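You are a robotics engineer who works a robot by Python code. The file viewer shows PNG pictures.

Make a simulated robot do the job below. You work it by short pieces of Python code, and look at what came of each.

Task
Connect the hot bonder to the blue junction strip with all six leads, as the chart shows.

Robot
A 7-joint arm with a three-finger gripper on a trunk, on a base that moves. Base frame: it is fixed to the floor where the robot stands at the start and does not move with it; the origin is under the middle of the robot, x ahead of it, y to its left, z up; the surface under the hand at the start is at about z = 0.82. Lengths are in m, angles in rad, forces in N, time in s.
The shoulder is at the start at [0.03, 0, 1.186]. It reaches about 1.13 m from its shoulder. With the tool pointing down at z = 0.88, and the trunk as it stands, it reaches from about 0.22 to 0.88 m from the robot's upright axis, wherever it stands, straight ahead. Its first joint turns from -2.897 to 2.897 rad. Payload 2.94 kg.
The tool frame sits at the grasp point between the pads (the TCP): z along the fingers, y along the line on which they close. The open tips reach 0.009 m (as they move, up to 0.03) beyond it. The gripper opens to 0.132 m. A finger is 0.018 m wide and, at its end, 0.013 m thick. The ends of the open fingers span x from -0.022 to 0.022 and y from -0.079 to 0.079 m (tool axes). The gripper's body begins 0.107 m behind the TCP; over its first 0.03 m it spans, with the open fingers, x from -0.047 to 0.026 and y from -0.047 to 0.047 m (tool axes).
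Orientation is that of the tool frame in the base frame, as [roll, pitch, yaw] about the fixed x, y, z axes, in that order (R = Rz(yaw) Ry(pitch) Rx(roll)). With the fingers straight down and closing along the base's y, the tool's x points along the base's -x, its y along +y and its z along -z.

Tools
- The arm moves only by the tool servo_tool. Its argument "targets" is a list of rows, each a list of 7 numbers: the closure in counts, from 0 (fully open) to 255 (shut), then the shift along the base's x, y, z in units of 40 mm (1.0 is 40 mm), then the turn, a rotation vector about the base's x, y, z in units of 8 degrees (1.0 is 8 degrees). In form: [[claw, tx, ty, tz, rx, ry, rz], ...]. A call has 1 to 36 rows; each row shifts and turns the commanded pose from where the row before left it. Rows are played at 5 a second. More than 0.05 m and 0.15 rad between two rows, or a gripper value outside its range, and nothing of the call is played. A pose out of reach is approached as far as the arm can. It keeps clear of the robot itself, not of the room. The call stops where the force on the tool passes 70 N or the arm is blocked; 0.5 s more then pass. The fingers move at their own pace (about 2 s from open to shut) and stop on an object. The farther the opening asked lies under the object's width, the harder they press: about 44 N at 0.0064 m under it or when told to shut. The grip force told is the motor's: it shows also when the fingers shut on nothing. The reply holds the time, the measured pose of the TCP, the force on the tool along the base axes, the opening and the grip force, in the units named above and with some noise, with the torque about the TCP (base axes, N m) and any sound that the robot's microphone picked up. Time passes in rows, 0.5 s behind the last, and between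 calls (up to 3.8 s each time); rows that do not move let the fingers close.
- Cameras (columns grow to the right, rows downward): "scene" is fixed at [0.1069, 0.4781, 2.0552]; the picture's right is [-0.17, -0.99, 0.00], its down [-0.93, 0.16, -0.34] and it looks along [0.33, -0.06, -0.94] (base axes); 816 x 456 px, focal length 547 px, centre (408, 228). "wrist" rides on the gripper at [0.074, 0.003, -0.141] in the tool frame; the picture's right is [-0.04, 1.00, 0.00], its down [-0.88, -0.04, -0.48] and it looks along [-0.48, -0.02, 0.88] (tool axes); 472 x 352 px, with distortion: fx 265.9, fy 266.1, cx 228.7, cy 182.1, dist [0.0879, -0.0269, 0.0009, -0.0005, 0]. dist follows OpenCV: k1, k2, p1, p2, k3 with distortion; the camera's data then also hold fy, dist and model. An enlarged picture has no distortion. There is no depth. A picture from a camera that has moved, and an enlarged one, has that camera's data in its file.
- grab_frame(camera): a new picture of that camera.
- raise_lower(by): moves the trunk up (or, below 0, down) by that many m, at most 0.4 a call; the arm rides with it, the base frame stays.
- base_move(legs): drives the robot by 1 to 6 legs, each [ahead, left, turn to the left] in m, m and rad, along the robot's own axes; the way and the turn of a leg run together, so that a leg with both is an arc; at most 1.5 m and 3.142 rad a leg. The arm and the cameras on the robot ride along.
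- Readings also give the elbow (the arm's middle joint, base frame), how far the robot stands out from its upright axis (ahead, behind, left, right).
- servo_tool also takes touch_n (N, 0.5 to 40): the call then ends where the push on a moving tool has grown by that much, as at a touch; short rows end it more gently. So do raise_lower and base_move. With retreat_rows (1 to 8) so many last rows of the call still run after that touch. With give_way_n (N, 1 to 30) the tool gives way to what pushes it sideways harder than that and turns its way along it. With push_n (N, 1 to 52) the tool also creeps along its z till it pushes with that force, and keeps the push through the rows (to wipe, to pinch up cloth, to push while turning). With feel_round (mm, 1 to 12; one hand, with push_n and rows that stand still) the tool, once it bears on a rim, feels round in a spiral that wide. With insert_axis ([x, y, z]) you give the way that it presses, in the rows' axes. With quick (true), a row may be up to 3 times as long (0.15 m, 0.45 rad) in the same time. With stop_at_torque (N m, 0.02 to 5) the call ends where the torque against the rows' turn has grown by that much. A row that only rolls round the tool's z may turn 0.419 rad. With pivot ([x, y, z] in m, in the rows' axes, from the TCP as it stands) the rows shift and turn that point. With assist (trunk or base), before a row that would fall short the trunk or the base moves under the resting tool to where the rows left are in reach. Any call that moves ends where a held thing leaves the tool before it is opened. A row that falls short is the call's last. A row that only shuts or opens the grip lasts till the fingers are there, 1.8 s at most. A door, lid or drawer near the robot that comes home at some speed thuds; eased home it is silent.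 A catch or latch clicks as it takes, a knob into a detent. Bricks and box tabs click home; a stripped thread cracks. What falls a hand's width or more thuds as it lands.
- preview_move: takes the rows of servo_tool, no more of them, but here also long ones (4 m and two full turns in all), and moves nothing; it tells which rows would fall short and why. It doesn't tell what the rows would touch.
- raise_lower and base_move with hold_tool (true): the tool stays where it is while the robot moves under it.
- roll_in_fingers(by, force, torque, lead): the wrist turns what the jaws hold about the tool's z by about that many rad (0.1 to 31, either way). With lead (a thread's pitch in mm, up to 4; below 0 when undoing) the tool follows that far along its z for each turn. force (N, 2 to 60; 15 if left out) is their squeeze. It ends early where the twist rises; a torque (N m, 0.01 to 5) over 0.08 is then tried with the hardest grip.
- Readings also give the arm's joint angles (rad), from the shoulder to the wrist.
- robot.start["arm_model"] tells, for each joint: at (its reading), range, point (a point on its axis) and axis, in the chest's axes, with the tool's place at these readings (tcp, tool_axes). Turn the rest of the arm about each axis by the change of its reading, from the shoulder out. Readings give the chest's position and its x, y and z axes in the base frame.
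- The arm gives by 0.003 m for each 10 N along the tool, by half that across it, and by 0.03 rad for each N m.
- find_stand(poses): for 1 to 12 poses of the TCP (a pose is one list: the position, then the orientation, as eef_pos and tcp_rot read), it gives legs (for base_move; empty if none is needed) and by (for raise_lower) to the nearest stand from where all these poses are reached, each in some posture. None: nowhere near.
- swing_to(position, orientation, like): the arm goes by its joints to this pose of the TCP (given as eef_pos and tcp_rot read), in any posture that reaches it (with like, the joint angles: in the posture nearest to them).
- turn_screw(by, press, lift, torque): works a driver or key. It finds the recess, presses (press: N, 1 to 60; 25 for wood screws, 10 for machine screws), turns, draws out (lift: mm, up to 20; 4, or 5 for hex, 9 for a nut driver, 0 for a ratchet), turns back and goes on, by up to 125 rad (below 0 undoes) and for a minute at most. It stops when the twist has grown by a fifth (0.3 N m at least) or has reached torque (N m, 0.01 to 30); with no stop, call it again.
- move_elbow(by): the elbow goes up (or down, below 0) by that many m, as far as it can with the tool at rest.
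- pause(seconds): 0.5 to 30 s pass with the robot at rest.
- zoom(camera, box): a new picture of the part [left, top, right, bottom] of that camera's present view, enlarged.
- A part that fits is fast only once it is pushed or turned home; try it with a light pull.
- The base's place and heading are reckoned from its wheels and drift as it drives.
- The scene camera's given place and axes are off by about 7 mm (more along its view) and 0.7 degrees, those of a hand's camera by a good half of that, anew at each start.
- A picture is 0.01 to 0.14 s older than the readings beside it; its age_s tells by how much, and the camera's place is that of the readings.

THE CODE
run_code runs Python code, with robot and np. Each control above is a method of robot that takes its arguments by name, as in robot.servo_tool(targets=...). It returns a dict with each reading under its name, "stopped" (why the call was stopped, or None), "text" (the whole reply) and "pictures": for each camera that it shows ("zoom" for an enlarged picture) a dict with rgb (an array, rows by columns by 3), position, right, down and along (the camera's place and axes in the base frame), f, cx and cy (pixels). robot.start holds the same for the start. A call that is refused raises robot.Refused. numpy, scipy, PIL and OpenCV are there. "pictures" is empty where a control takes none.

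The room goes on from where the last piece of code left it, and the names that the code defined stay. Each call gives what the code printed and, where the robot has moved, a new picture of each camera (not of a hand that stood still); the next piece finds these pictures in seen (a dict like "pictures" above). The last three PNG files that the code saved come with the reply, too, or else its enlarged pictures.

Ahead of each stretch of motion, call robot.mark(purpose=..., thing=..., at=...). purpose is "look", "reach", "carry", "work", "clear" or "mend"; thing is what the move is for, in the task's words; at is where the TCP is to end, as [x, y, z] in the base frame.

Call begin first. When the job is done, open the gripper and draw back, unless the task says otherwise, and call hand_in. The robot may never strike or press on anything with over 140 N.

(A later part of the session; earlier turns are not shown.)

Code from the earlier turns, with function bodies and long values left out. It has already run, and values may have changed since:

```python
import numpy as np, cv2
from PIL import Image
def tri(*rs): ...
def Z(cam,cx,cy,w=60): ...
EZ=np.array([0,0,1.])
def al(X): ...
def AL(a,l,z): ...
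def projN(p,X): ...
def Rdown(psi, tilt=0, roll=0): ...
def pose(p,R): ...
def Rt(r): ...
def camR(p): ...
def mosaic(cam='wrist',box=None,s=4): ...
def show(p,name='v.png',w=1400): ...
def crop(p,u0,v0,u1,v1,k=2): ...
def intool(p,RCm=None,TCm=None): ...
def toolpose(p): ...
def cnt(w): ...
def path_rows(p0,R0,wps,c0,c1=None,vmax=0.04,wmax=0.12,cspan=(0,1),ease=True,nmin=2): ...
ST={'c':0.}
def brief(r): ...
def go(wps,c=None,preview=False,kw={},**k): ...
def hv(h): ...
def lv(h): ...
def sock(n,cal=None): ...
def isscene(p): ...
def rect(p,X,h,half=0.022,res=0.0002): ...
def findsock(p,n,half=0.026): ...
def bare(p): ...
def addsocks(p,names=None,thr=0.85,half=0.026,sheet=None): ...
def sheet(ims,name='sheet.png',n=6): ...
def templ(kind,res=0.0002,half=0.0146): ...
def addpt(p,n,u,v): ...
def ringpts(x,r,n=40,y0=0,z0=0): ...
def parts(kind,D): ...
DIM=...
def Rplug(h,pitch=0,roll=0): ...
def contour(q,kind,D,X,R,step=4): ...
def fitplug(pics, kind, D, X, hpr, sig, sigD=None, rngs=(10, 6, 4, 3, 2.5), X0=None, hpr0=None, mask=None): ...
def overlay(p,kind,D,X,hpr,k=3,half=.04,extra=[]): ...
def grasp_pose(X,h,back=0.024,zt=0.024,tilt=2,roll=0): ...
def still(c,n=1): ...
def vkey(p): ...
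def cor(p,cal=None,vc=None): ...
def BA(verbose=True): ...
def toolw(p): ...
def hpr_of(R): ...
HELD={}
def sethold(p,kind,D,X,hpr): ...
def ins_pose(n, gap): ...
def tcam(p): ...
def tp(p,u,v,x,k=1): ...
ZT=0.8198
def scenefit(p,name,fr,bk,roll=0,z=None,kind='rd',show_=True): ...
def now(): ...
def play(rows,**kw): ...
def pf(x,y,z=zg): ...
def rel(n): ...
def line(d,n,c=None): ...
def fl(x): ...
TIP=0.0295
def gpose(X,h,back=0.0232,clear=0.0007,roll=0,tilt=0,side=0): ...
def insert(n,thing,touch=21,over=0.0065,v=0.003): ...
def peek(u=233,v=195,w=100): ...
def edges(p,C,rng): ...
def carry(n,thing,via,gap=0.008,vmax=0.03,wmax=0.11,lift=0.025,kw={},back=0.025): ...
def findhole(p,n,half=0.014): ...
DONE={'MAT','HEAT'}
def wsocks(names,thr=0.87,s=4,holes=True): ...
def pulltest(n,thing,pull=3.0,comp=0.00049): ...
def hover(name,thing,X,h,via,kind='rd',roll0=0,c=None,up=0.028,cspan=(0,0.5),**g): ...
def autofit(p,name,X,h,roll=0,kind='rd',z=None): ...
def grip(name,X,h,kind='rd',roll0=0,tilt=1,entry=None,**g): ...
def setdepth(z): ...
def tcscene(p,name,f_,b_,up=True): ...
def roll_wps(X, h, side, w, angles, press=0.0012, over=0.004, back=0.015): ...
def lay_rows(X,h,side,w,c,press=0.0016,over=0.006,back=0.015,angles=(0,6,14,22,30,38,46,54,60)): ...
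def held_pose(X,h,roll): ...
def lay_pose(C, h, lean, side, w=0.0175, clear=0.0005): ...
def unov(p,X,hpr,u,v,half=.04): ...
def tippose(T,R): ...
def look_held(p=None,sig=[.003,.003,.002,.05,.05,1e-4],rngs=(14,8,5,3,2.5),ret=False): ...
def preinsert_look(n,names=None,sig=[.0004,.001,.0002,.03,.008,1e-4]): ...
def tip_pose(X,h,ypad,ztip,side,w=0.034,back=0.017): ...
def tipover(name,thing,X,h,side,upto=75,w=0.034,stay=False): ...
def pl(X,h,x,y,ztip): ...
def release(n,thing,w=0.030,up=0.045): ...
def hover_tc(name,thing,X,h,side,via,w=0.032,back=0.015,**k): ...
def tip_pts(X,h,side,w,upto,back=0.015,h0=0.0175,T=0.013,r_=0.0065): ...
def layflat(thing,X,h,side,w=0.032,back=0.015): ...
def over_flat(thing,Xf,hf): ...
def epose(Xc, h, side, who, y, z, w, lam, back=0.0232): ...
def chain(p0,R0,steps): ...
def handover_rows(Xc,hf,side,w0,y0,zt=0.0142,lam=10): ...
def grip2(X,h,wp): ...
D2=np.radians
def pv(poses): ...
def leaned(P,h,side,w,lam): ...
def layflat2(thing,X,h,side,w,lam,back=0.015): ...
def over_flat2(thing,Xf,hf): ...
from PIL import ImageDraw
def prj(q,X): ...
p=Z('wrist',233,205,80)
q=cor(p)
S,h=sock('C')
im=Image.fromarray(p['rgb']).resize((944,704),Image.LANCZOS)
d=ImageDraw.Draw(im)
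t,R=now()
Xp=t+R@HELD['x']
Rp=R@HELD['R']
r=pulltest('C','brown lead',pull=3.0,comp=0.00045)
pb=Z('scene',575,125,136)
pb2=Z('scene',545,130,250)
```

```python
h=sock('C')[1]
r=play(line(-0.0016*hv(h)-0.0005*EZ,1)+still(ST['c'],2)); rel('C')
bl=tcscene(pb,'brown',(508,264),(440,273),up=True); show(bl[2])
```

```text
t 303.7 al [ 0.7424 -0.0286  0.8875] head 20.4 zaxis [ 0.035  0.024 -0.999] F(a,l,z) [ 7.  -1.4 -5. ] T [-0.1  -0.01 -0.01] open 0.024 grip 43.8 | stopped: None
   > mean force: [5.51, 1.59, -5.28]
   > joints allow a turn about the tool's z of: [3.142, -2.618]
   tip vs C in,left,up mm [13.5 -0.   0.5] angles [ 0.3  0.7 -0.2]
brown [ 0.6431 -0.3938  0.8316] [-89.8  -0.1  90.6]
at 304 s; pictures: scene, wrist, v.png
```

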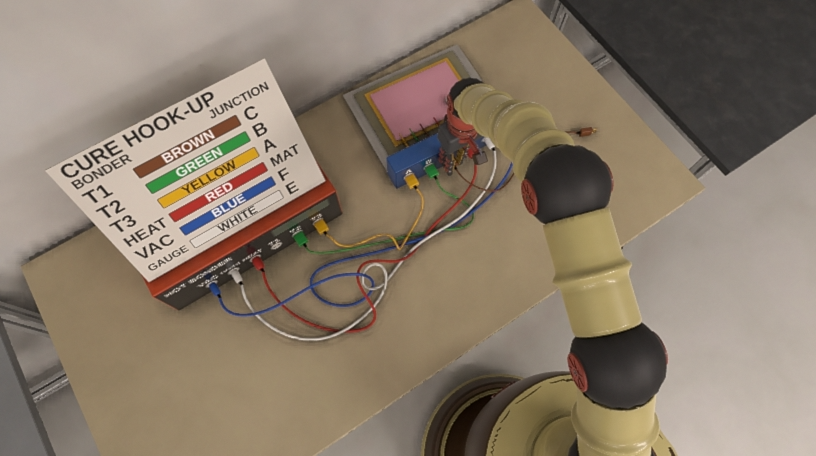

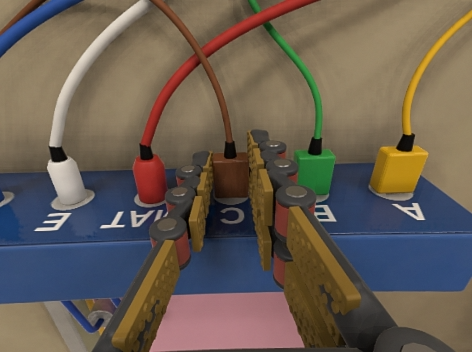

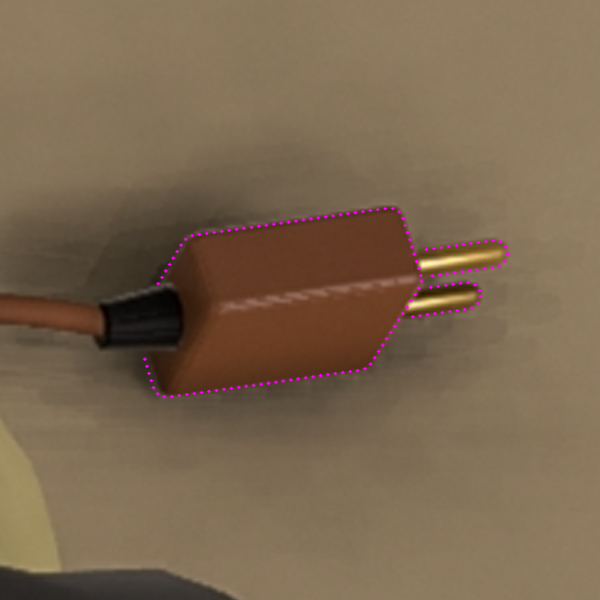

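```python
Xl,hl=bl[0],bl[1][0]
r=release('C','brown lead',w=0.030)
via=[(AL(0.70,-0.08,1.0),Rdown(D2(5))),(AL(0.655,-0.30,1.02),Rdown(D2(-68)))]
Xl2,hprl2,im=hover_tc('brown','brown lead plug',Xl,hl,-1,via,w=0.030); show(im)
pb2=Z('scene',520,160,220); show(pb2,'b2.png')
```

```text
t 306.4 al [ 0.7319 -0.028   0.9326] head 20.4 zaxis [ 0.034  0.024 -0.999] F(a,l,z) [-0.3  0.1  0.1] T [-0.    0.02 -0.03] open 0.03 grip 0.0 | stopped: None
   > joints allow a turn about the tool's z of: [3.142, -2.618]
t 311.5 al [ 0.6422 -0.3771  0.885 ] head -89.6 zaxis [ 0.001 -0.002 -1.   ] F(a,l,z) [-0.4 -0.2 -0.5] T [-0.02 -0.02  0.01] open 0.03 grip 0.0 | stopped: None
   > joints allow a turn about the tool's z of: [1.745, -4.189]
   err mm [-1.4  0.6 -0.3] deg [-0.1  -0.04  0.2 ] rows 20 q [0.761, 0.976, 0.272, 0.885, 0.0, 1.004, 1.211]
brown [ 0.6441 -0.3925  0.8316] [-89.8  -0.1  90.4]
at 312 s; pictures: scene, wrist, v.png, b2.png
```

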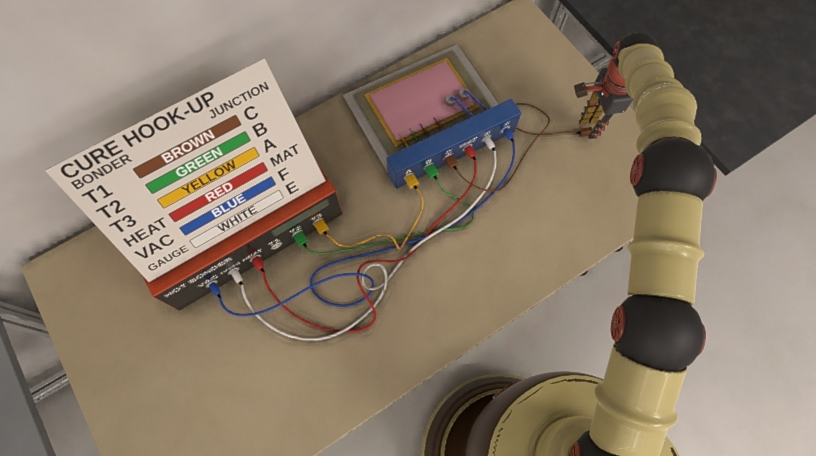

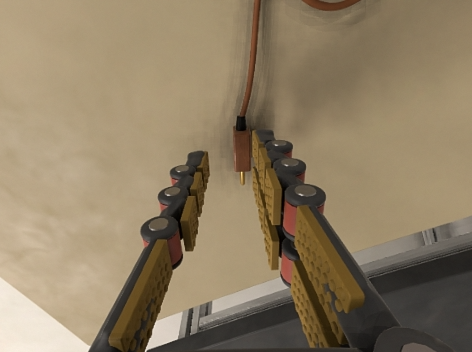

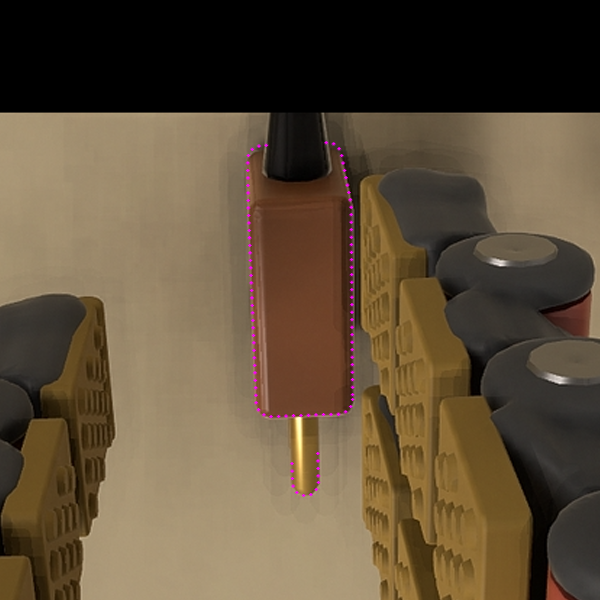

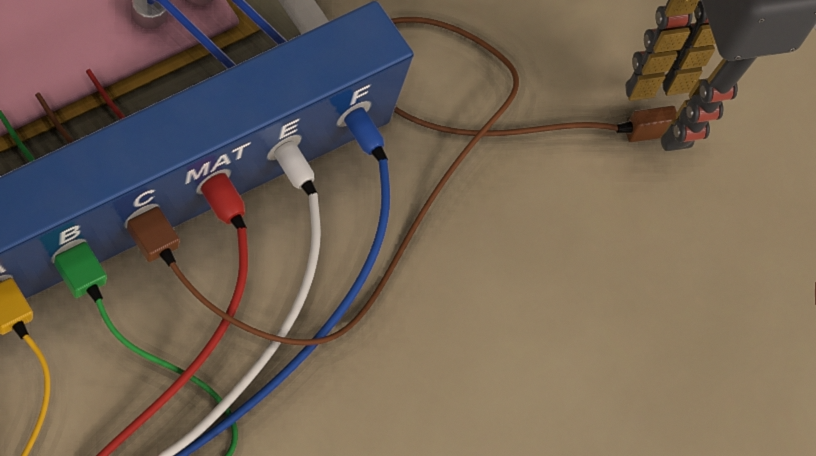

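```python
Xl3=Xl2+0.5*(now()[0]-toolw(Z('wrist',233,180,118))[0])*[1,1,0]; hl3=hprl2[0]
print(al(Xl3))
r=layflat2('brown lead plug',Xl3,hl3,1,0.030,0)
p=Z('wrist',205,168,100); Xfl=Xl3+0.0215*lv(hl3)+0.001*hv(hl3); Xfl[2]=ZT+0.0063
Xf,hprf,Df,sd=fitplug([p],'tc',DIM['tc'],Xfl,[hl3,0,0],[.003,.003,.0001,.06,.003,.01],rngs=(10,8,6,4,3,2.5))
print(al(Xf),np.degrees(hprf)); show(overlay(p,'tc',Df,Xf,hprf))
```

```text
[ 0.6443 -0.3928  0.8316]
t 314.8 al [ 0.6918 -0.3987  0.8631] head -90.1 zaxis [-0.002 -0.001 -1.   ] F(a,l,z) [0.2 0.  0.3] T [0.01 0.04 0.  ] open 0.03 grip 0.0 | stopped: None
   > mean force: [0.07, -0.15, 0.21]
   > joints allow a turn about the tool's z of: [1.745, -4.189]
off the plan, mm [1.5 0.4 1.6]
[ 0.6614 -0.4022  0.8261] [-85.2296  -0.0503   0.5642]
at 315 s; pictures: scene, wrist, v.png
```

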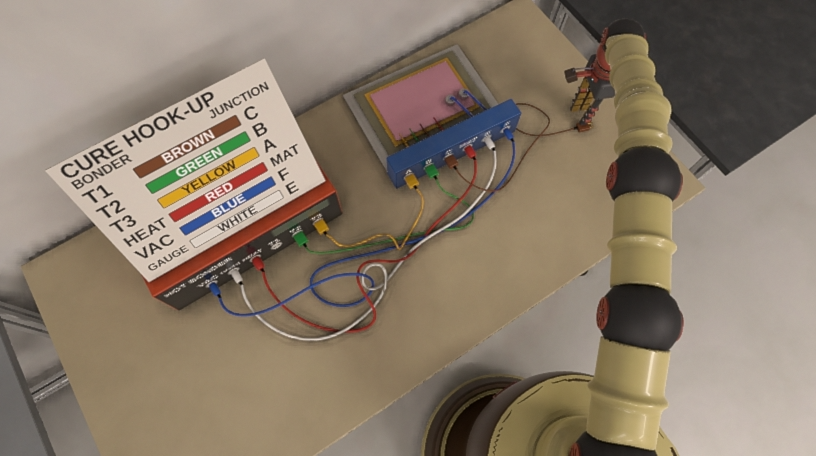

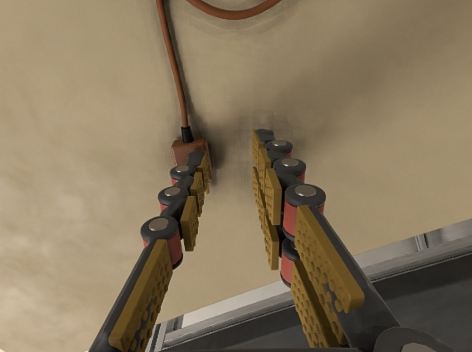

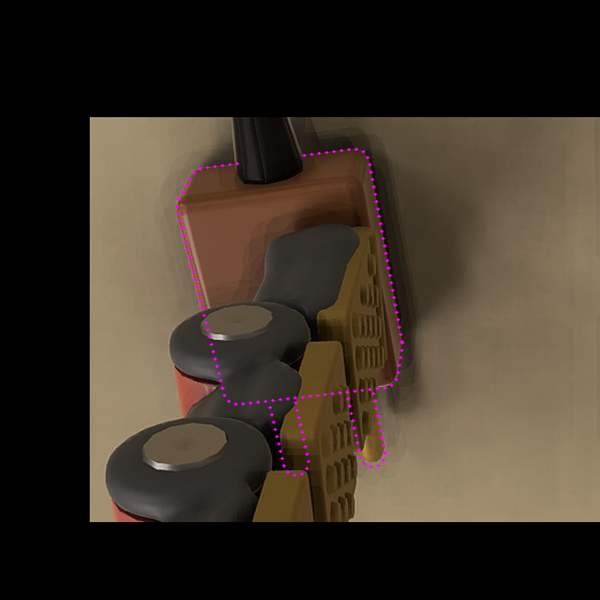

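```python
p=Z('wrist',196,165,80); ims=[]
for r0 in (0.0,0.1):
    X_,h_,D_,sd=fitplug([p],'tc',DIM['tc'],Xf+EZ*r0*0.012,[hprf[0],0,r0],[.002,.002,.0008,.06,.003,.15],rngs=(6,4,3,2.5))
    print(al(X_),np.degrees(h_),np.degrees(sd[3:6])); ims.append(overlay(p,'tc',D_,X_,h_))
show(np.hstack(ims)); 
Image.fromarray(p['rgb']).resize((1180,880),Image.LANCZOS).save('w.png')
ps=Z('scene',586,120,136); Image.fromarray(ps['rgb'][100:356,280:536]).resize((900,900),Image.LANCZOS).save('s.png')
```

```text
[ 0.6616 -0.402   0.8266] [-85.0938  -0.0162   2.0999] [0.1042 0.1705 0.7981]
[ 0.6617 -0.4019  0.8271] [-85.139   -0.0127   1.2993] [0.1094 0.1705 0.7922]
at 315 s; pictures: v.png, w.png, s.png
```

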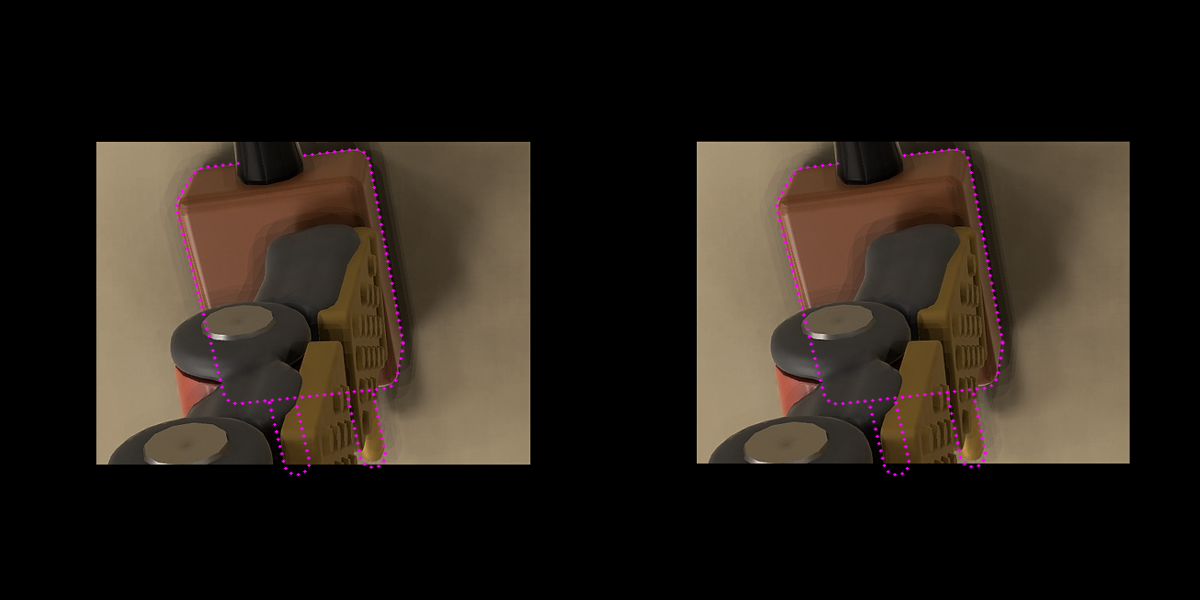

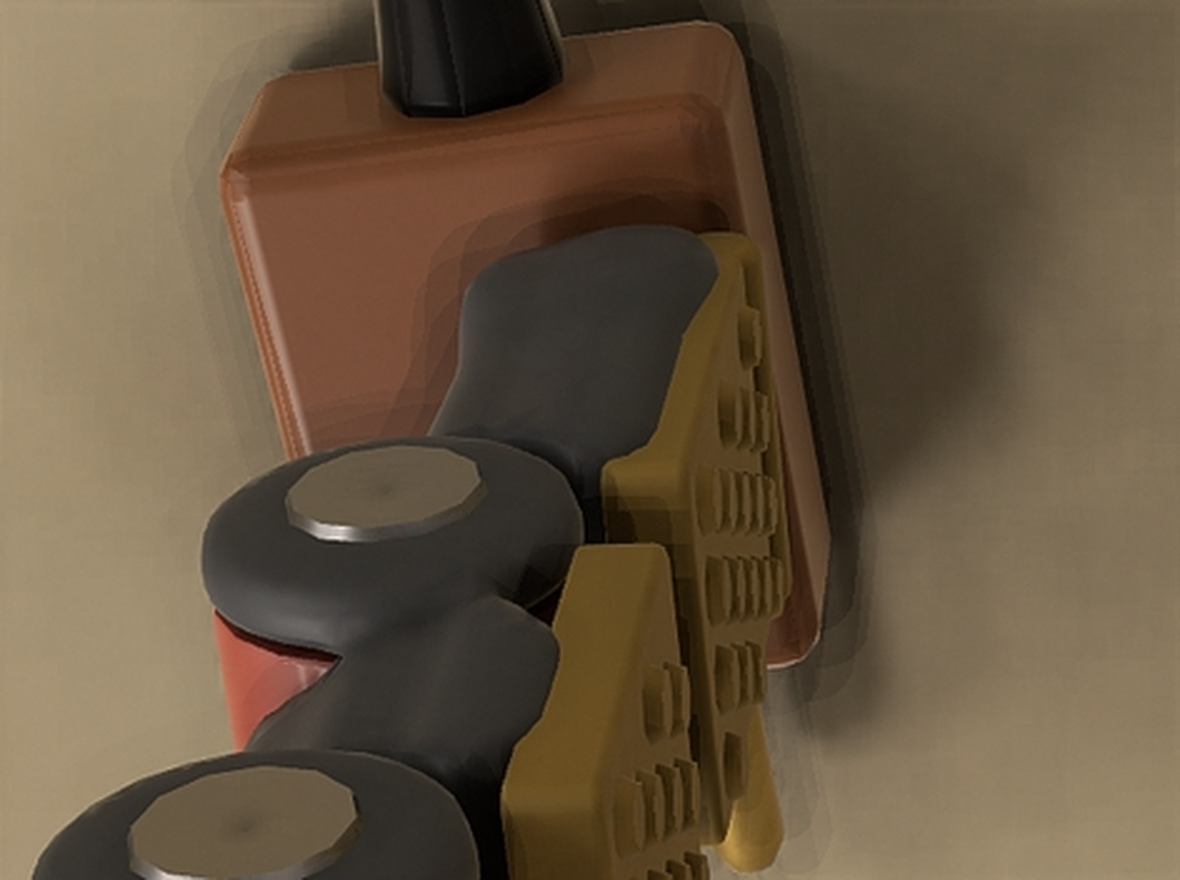

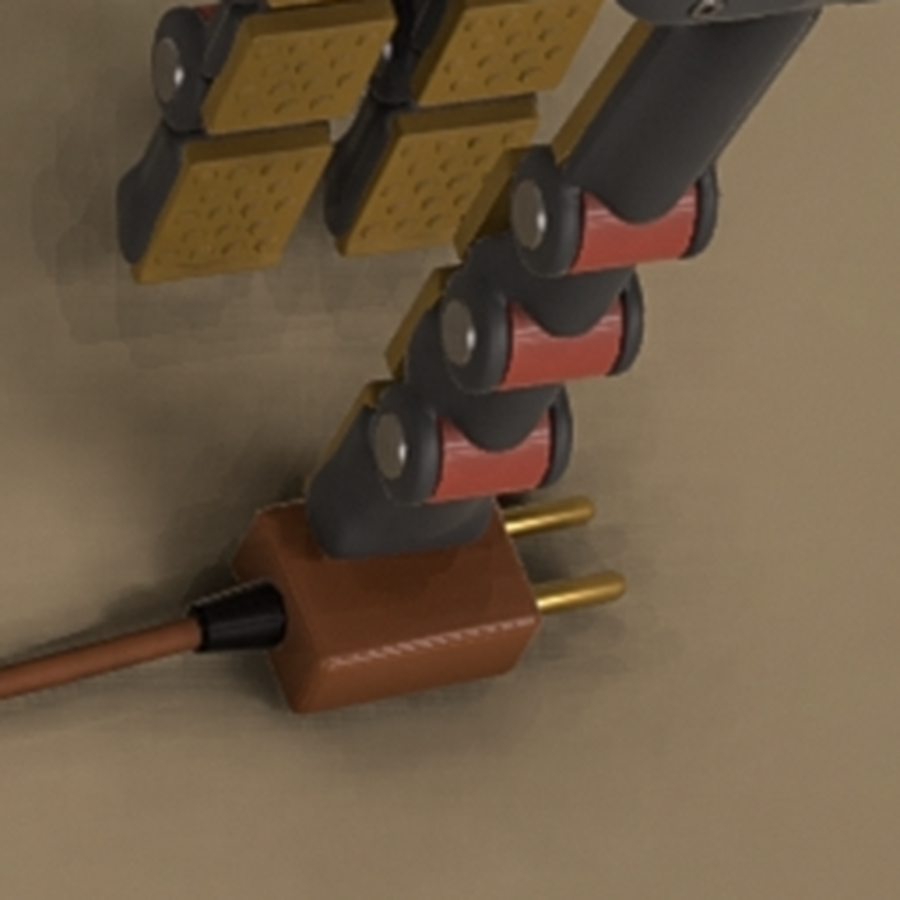

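```python
robot.mark(purpose='reach',thing='brown lead plug',at=fl(pl(Xf,hprf[0],-0.0232,0,0)))
r=play(line(0.003*EZ,1))
p=Z('wrist',196,165,80); ims=[]
for r0 in (0.0,0.15):
    X_,h_,D_,sd=fitplug([p],'tc',DIM['tc'],Xf+EZ*r0*0.012,[hprf[0],0,r0],[.002,.002,.0008,.06,.003,.15],rngs=(8,6,4,3,2.5))
    print(al(X_),np.degrees(h_),np.degrees(sd[3:6])); ims.append(overlay(p,'tc',D_,X_,h_))
show(np.hstack(ims))
ps=Z('scene',586,120,136); Image.fromarray(ps['rgb'][100:356,280:536]).resize((900,900),Image.LANCZOS).save('s.png')
```

```text
t 315.3 al [ 0.692  -0.3982  0.866 ] head -90.2 zaxis [-0.001 -0.001 -1.   ] F(a,l,z) [-0.2 -0.4 -0.3] T [ 0.01 -0.02 -0.01] open 0.03 grip 0.0 | stopped: None
   > joints allow a turn about the tool's z of: [1.745, -4.189]
[ 0.6605 -0.4021  0.8254] [-84.617   -0.043    8.6904] [0.1441 0.1675 0.7631]
[ 0.6607 -0.4017  0.8265] [-85.1529  -0.0139   8.4832] [0.1367 0.1693 0.8661]
at 315 s; pictures: scene, wrist, v.png, s.png
```

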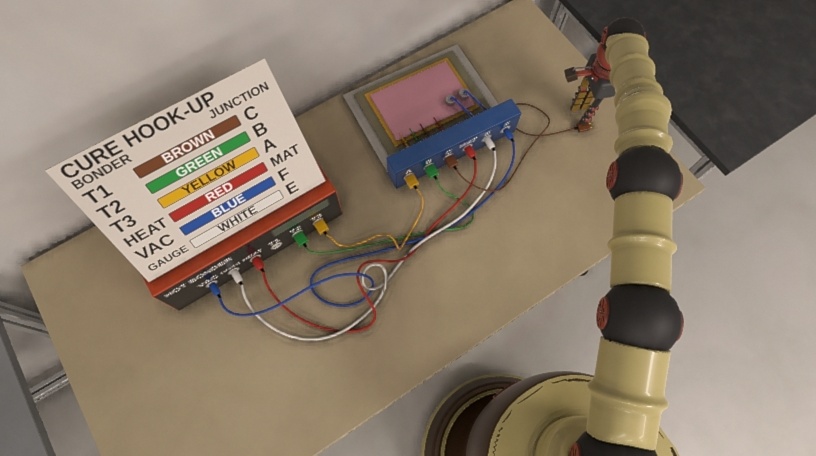

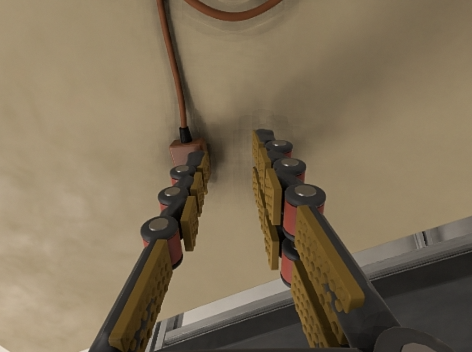

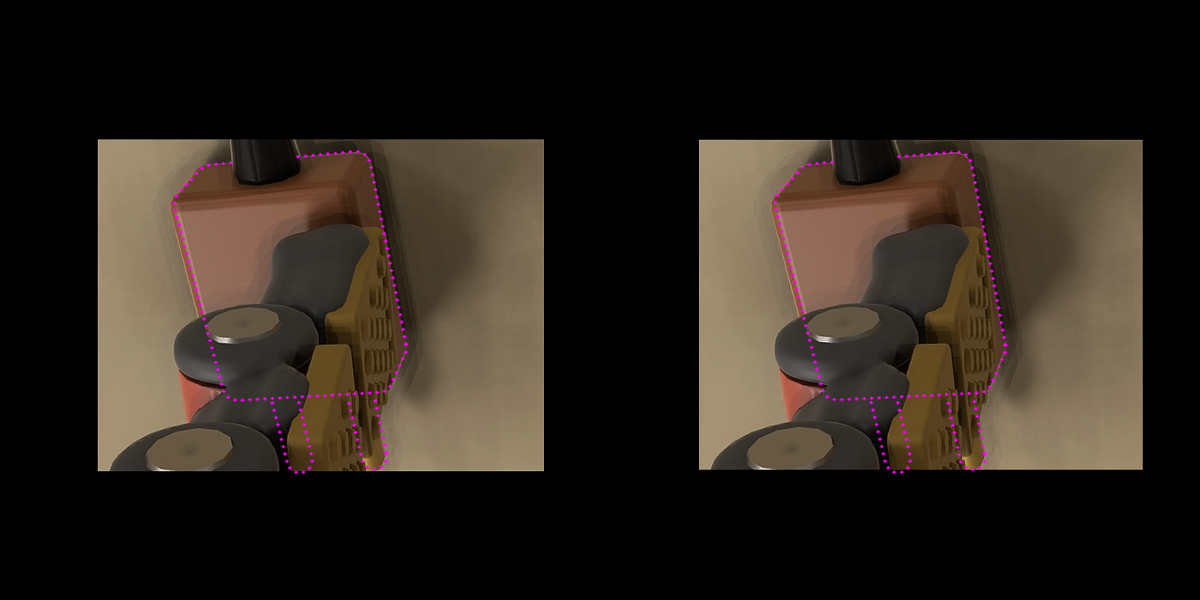

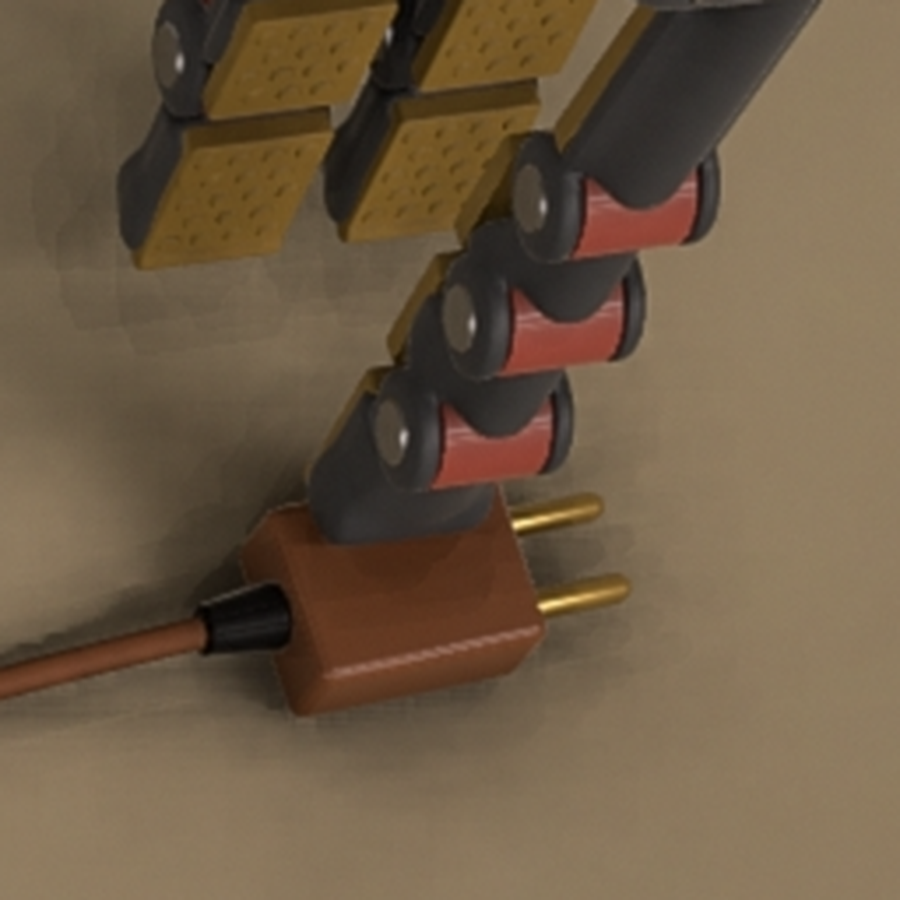

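```python
Xc=Xf.copy(); Xc[2]=ZT+0.0063; hf=hprf[0]; p0,R0=now()
def edge(P,R,w,s): return (Rplug(hf).T@(P+R@np.array([0,s*w/2,TIP])-Xc)*1000+[0,0,6.3]).round(1)
print('thumb edge now',edge(p0,R0,0.030,-1))
hm=(hf+hl3)/2
pre=[(epose(Xc,hf,1,'push',0.0105,0.0150,0.030,3,back=0.0165),0.030),(epose(Xc,hf,1,'push',0.0085,0.0143,0.030,6.5,back=0.020),0.030)]
st=pre+handover_rows(Xc,hf,1,0.030,0.006,zt=0.0141,lam=10)
for (P,R),w in st: print(edge(P,R,w,-1),edge(P,R,w,1),round(w*1000,1))
rows=chain(p0,R0,st); print(np.abs(np.array(rows)[:,1:]).max(0)); print(robot.preview_move(targets=rows)['text'])
```

```text
thumb edge now [-15.   12.7  16.7]
[-16.5  10.5  15. ] [-16.5  40.5  16.6] 30.0
[-20.    8.5  14.3] [-20.   38.3  17.7] 30.0
[-23.2   7.9  14.4] [-23.2  33.7  19. ] 26.2
[-23.2   7.4  14.4] [-23.2  29.4  18.3] 22.3
[-23.2   6.9  14.4] [-23.2  25.1  17.6] 18.5
[-23.2   6.4  14.4] [-23.2  20.8  17. ] 14.7
[-23.2   5.9  14.4] [-23.2  16.6  16.3] 10.8
[-23.2   5.4  14.4] [-23.2  12.3  15.6] 7.0
[-23.2   3.   14.1] [-23.2   9.9  15.3] 7.0
[-23.2   1.   14.1] [-23.2   7.9  15.3] 7.0
[-23.2  -6.2  13.7] [-23.2   5.3  15.7] 11.7
[-23.2 -11.8  13.7] [-23.2   4.3  16.5] 16.4
[-23.2 -16.5  13.7] [-23.2   4.3  17.4] 21.1
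[-23.2 -21.1  13.7] [-23.2   4.3  18.2] 25.8
[-23.2 -23.4  14.1] [-23.2   2.   18.6] 25.8
[-23.2 -23.4  13.6] [-23.2   2.   18.1] 25.8
[-23.2 -23.4  11.5] [-23.2   2.   16. ] 25.8
[-23.2 -22.4   9.2] [-23.2   3.   13.7] 25.8
[0.1219 0.0791 0.0575 0.0364 0.436  0.6169]
every row is in reach
at 315 s; pictures: scene, wrist
```

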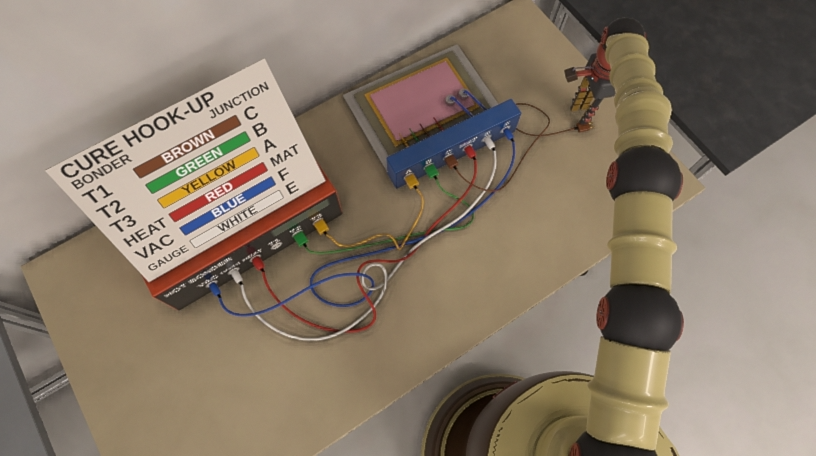

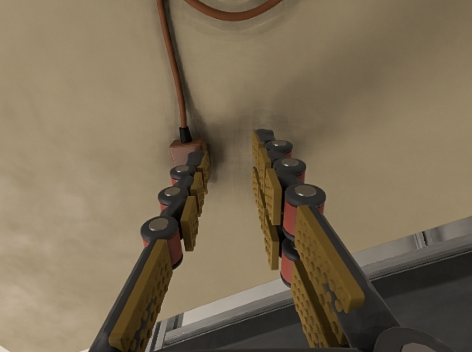

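```python
robot.mark(purpose='work',thing='brown lead plug',at=fl(st[-1][0][0]))
p0,R0=now()
pre=[(epose(Xc,hf,1,'push',0.0105,0.0153,0.030,3,back=0.0165),0.030),(epose(Xc,hf,1,'push',0.008,0.0146,0.030,6.5,back=0.020),0.030),(epose(Xc,hf,1,'push',0.006,0.0146,0.030,10),0.030)]
r=play(chain(p0,R0,pre)+still(cnt(0.030),1))
p0,R0=now(); print('thumb edge now',edge(p0,R0,0.030,-1))
p=Z('wrist',205,172,90); ims=[]
for r0 in (0.0,0.12):
    X_,h_,D_,sd=fitplug([p],'tc',DIM['tc'],Xf+EZ*r0*0.012,[hprf[0],0,r0],[.002,.002,.0005,.06,.003,.15],rngs=(8,6,4,3,2.5))
    print(al(X_),np.degrees(h_),np.degrees(sd[3:6])); ims.append(overlay(p,'tc',D_,X_,h_))
show(np.hstack(ims))
ps=Z('scene',586,120,136); Image.fromarray(ps['rgb'][100:356,280:536]).resize((900,900),Image.LANCZOS).save('s.png')
```

```text
t 316.4 al [ 0.6837 -0.3851  0.8662] head -85.2 zaxis [ 0.173  0.017 -0.985] F(a,l,z) [0.2 0.7 2.4] T [ 0.03  0.06 -0.02] open 0.03 grip 0.3 | stopped: None
   > joints allow a turn about the tool's z of: [1.92, -4.014]
thumb edge now [-23.4   5.9  14.7]
[ 0.6617 -0.4016  0.8255] [-84.8621  -0.049   -0.9861] [0.089  0.1661 0.4973]
[ 0.6617 -0.4014  0.8265] [-84.9744  -0.0019  -0.4179] [0.0933 0.1698 0.5335]
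at 316 s; pictures: scene, wrist, v.png, s.png
```

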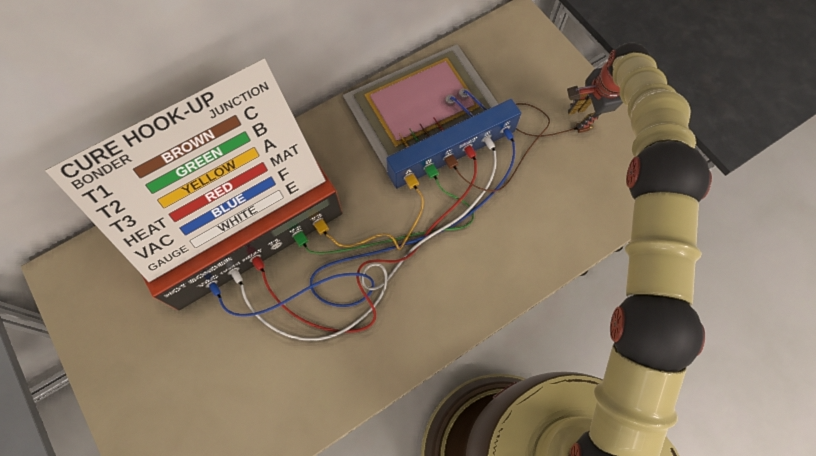

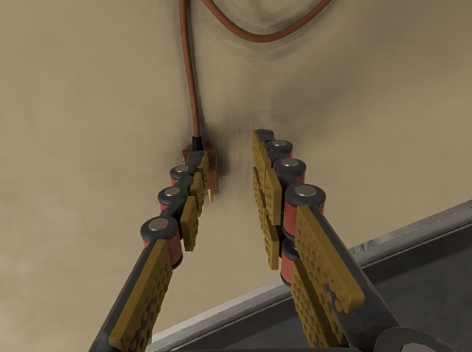

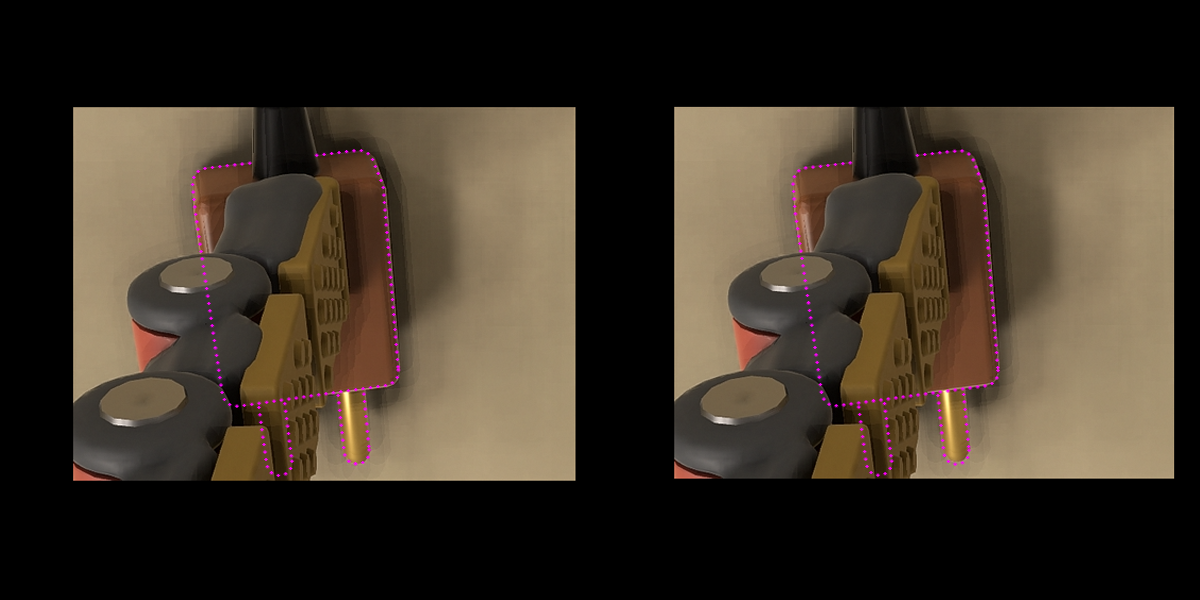

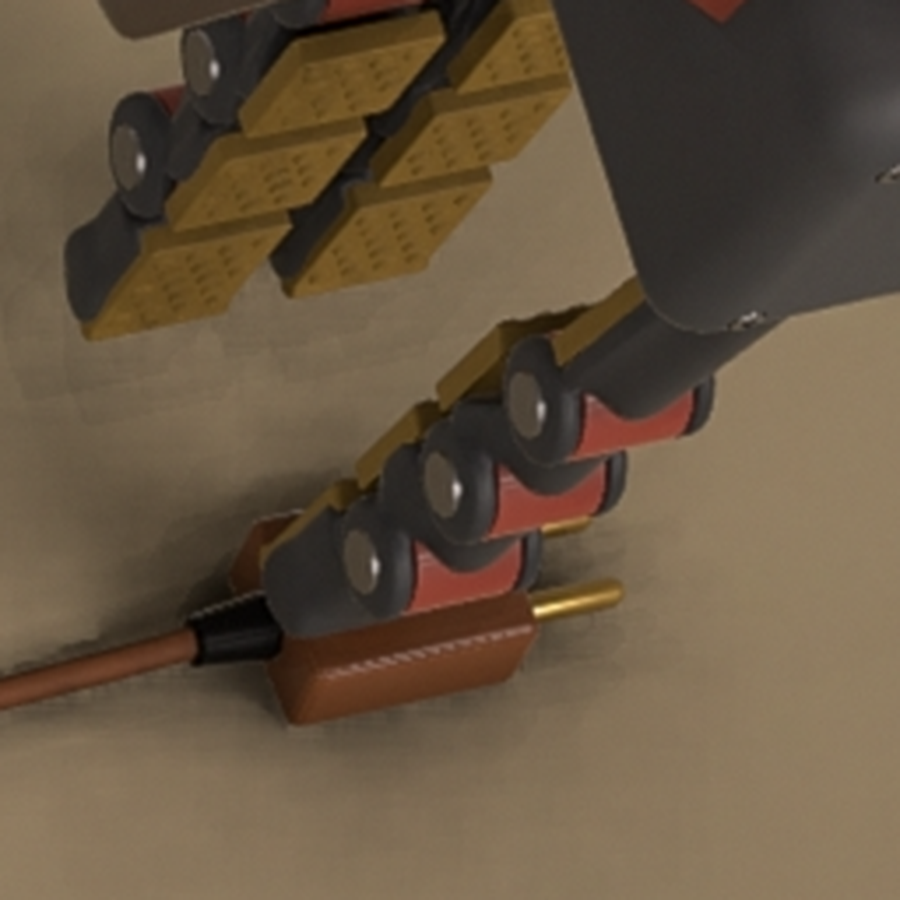

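```python
Xc=AL(0.6617,-0.4016,ZT+0.0063); hf=D2(-85.0); p0,R0=now()
st=handover_rows(Xc,hf,1,0.030,0.006,zt=0.0152,lam=10)
st[-2]=(epose(Xc,hf,1,'hold',0.002,0.0168,0.0258,10),0.0258); st[-1]=(epose(Xc,hf,1,'hold',0.003,0.0145,0.0258,10),0.0258)
r=play(chain(p0,R0,st))
p0,R0=now(); print('thumb',edge(p0,R0,0.0258,-1),'fingers',edge(p0,R0,0.0258,1))
p=Z('wrist',240,180,100); ims=[]
for r0 in (0.0,0.12):
    X_,h_,D_,sd=fitplug([p],'tc',DIM['tc'],Xc+EZ*r0*0.012,[hf,0,r0],[.002,.002,.0005,.06,.003,.15],rngs=(8,6,4,3,2.5))
    print(al(X_),np.degrees(h_),np.degrees(sd[3:6])); ims.append(overlay(p,'tc',D_,X_,h_))
show(np.hstack(ims))
```

```text
t 319.8 al [ 0.6546 -0.3752  0.8615] head -85.1 zaxis [ 0.174  0.018 -0.985] F(a,l,z) [0.1 0.2 0.1] T [0.03 0.02 0.  ] open 0.0258 grip 0.0 | stopped: None
   > joints allow a turn about the tool's z of: [1.92, -4.014]
thumb [-22.9 -22.7  10.4] fingers [-22.8   2.7  14.9]
[ 0.6615 -0.4018  0.8264] [-81.5412   0.0057  -0.6378] [0.2665 0.1715 1.3605]
[ 0.6615 -0.4011  0.8276] [-81.6006   0.0037   0.215 ] [0.261  0.1716 1.4132]
at 320 s; pictures: scene, wrist, v.png
```

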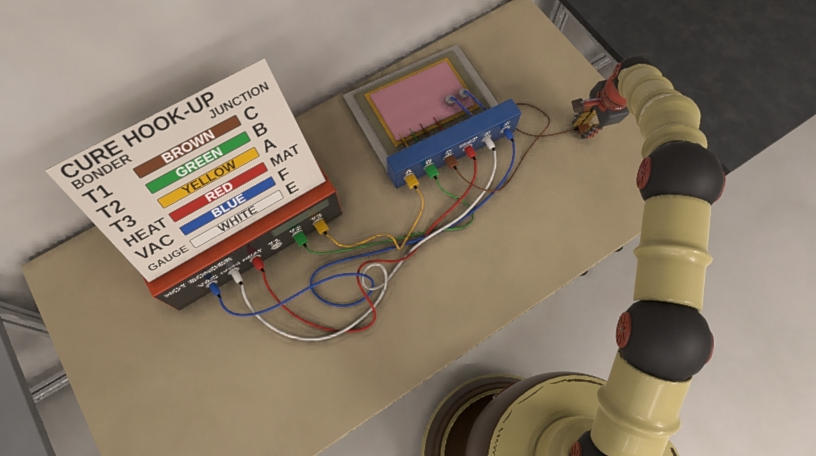

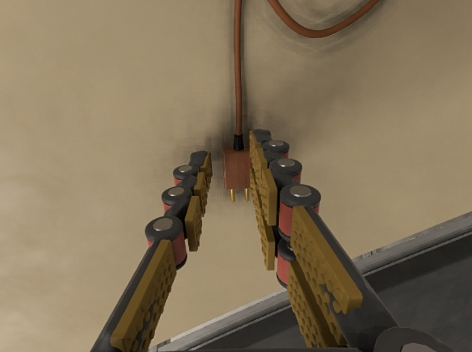

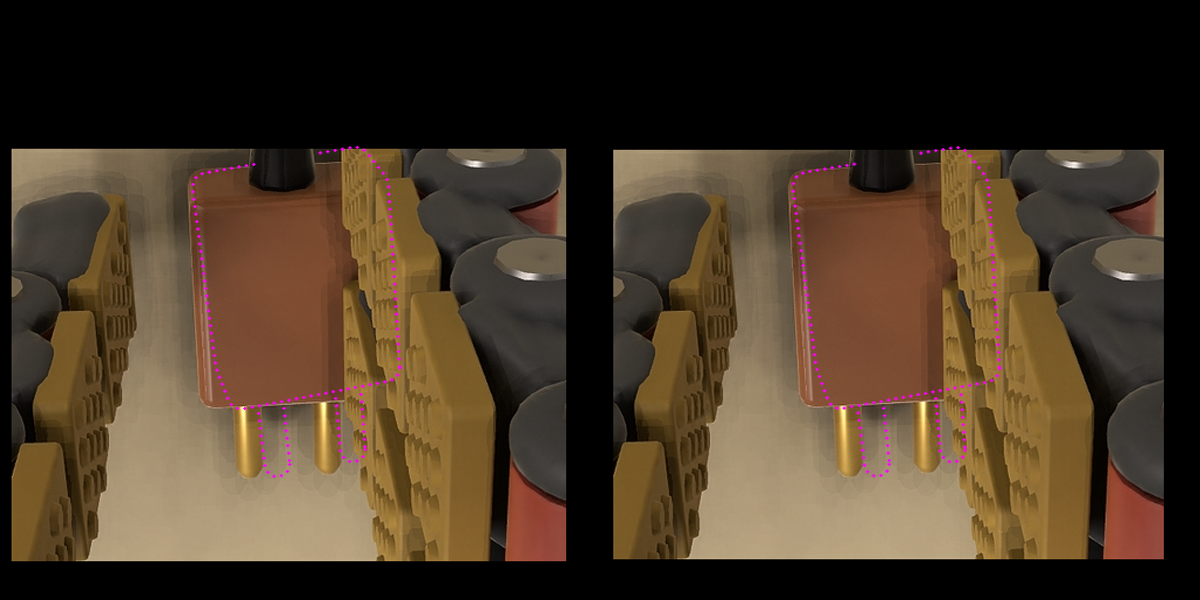

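```python
p=Z('wrist',240,176,100); ims=[]; fits=[]
for r0 in (0.03,0.17):
    X_,h_,D_,sd=fitplug([p],'tc',DIM['tc'],Xc+EZ*r0*0.012-0.0028*lv(hf)+0.0005*hv(hf),[hf,0,r0],[.002,.002,.0005,.06,.003,.15],rngs=(7,5,4,3,2.5))
    print(al(X_),np.degrees(h_),np.degrees(sd[3:6]),(Rplug(hf).T@(X_-Xc)*1000).round(1)); ims.append(overlay(p,'tc',D_,X_,h_)); fits.append((X_,h_))
show(np.hstack(ims))
```

```text
[ 0.6585 -0.4017  0.826 ] [-85.355   -0.0371   7.4723] [0.1227 0.1683 0.5505] [ 1.1 -3.  -0.1]
[ 0.6585 -0.401   0.8272] [-85.5114  -0.0502   7.5422] [0.1483 0.1701 0.6282] [ 0.4 -3.2  1.1]
at 320 s; pictures: v.png
```

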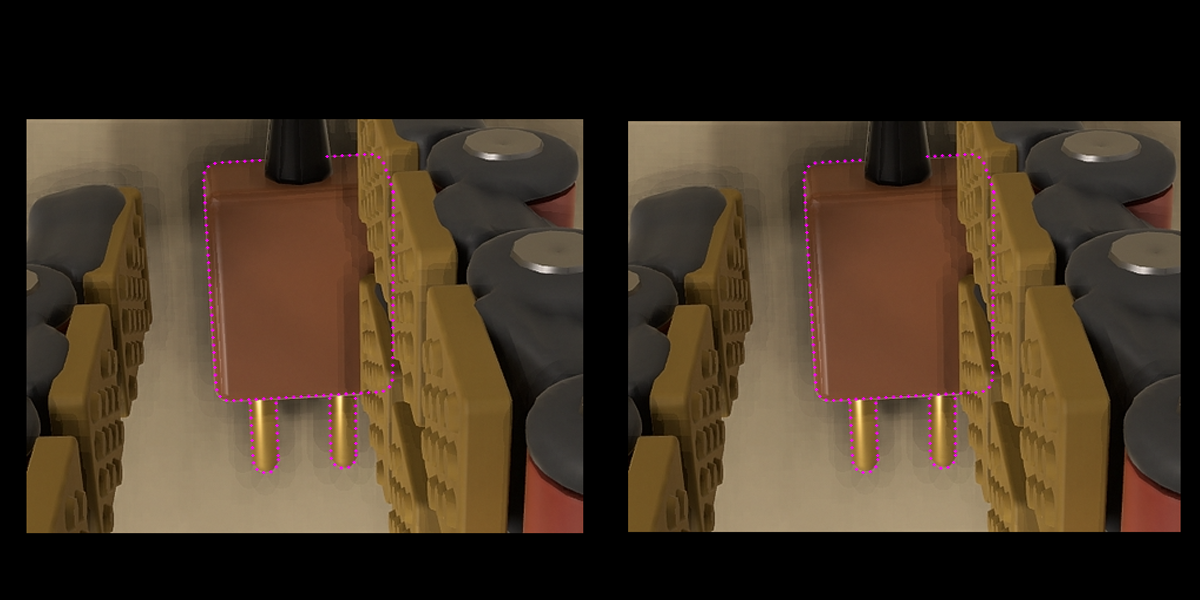

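```python
Xc=Xc-0.0024*lv(hf)+0.0004*hv(hf); hf=D2(-85.3)
robot.mark(purpose='reach',thing='brown lead plug',at=fl(gpose(Xc,hf,clear=0,tilt=1)[0]))
p0,R0=now()
st=[(epose(Xc,hf,1,'hold',y,z,0.0258,10,back=0.0236),0.0258) for y,z in ((0.0065,0.0138),(0.0085,0.0134),(0.0105,0.0134),(0.0125,0.0134),(0.014,0.0134))]
r=play(chain(p0,R0,st))
p0,R0=now(); print('thumb',edge(p0,R0,0.0258,-1),'fingers',edge(p0,R0,0.0258,1))
p=Z('wrist',233,176,100); ims=[]; fits=[]
for r0 in (0.03,0.2):
    X_,h_,D_,sd=fitplug([p],'tc',DIM['tc'],Xc+EZ*r0*0.012,[hf,0,r0],[.002,.002,.0005,.06,.003,.15],rngs=(10,7,5,4,3,2.5))
    print(al(X_),np.degrees(h_),np.degrees(sd[3:6]),(Rplug(hf).T@(X_-Xc)*1000).round(1)); ims.append(overlay(p,'tc',D_,X_,h_)); fits.append((X_,h_))
show(np.hstack(ims))
```

```text
t 321.1 al [ 0.6638 -0.3777  0.8599] head -85.1 zaxis [ 0.171  0.01  -0.985] F(a,l,z) [ 0.4 -0.3  0.2] T [-0.02 -0.    0.  ] open 0.0258 grip 0.1 | stopped: None
   > joints allow a turn about the tool's z of: [1.92, -4.014]
thumb [-23.5 -11.    8.8] fingers [-23.6  14.4  13.3]
[ 0.6594 -0.4013  0.8258] [-88.8996  -0.0129  -6.2766] [0.2285 0.171  0.8492] [ 0.1  0.1 -0.3]
[ 0.6613 -0.4011  0.8271] [-84.7346  -0.0388   4.6891] [0.1016 0.1707 0.5084] [-0.8  1.9  1. ]
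at 321 s; pictures: scene, wrist, v.png
```

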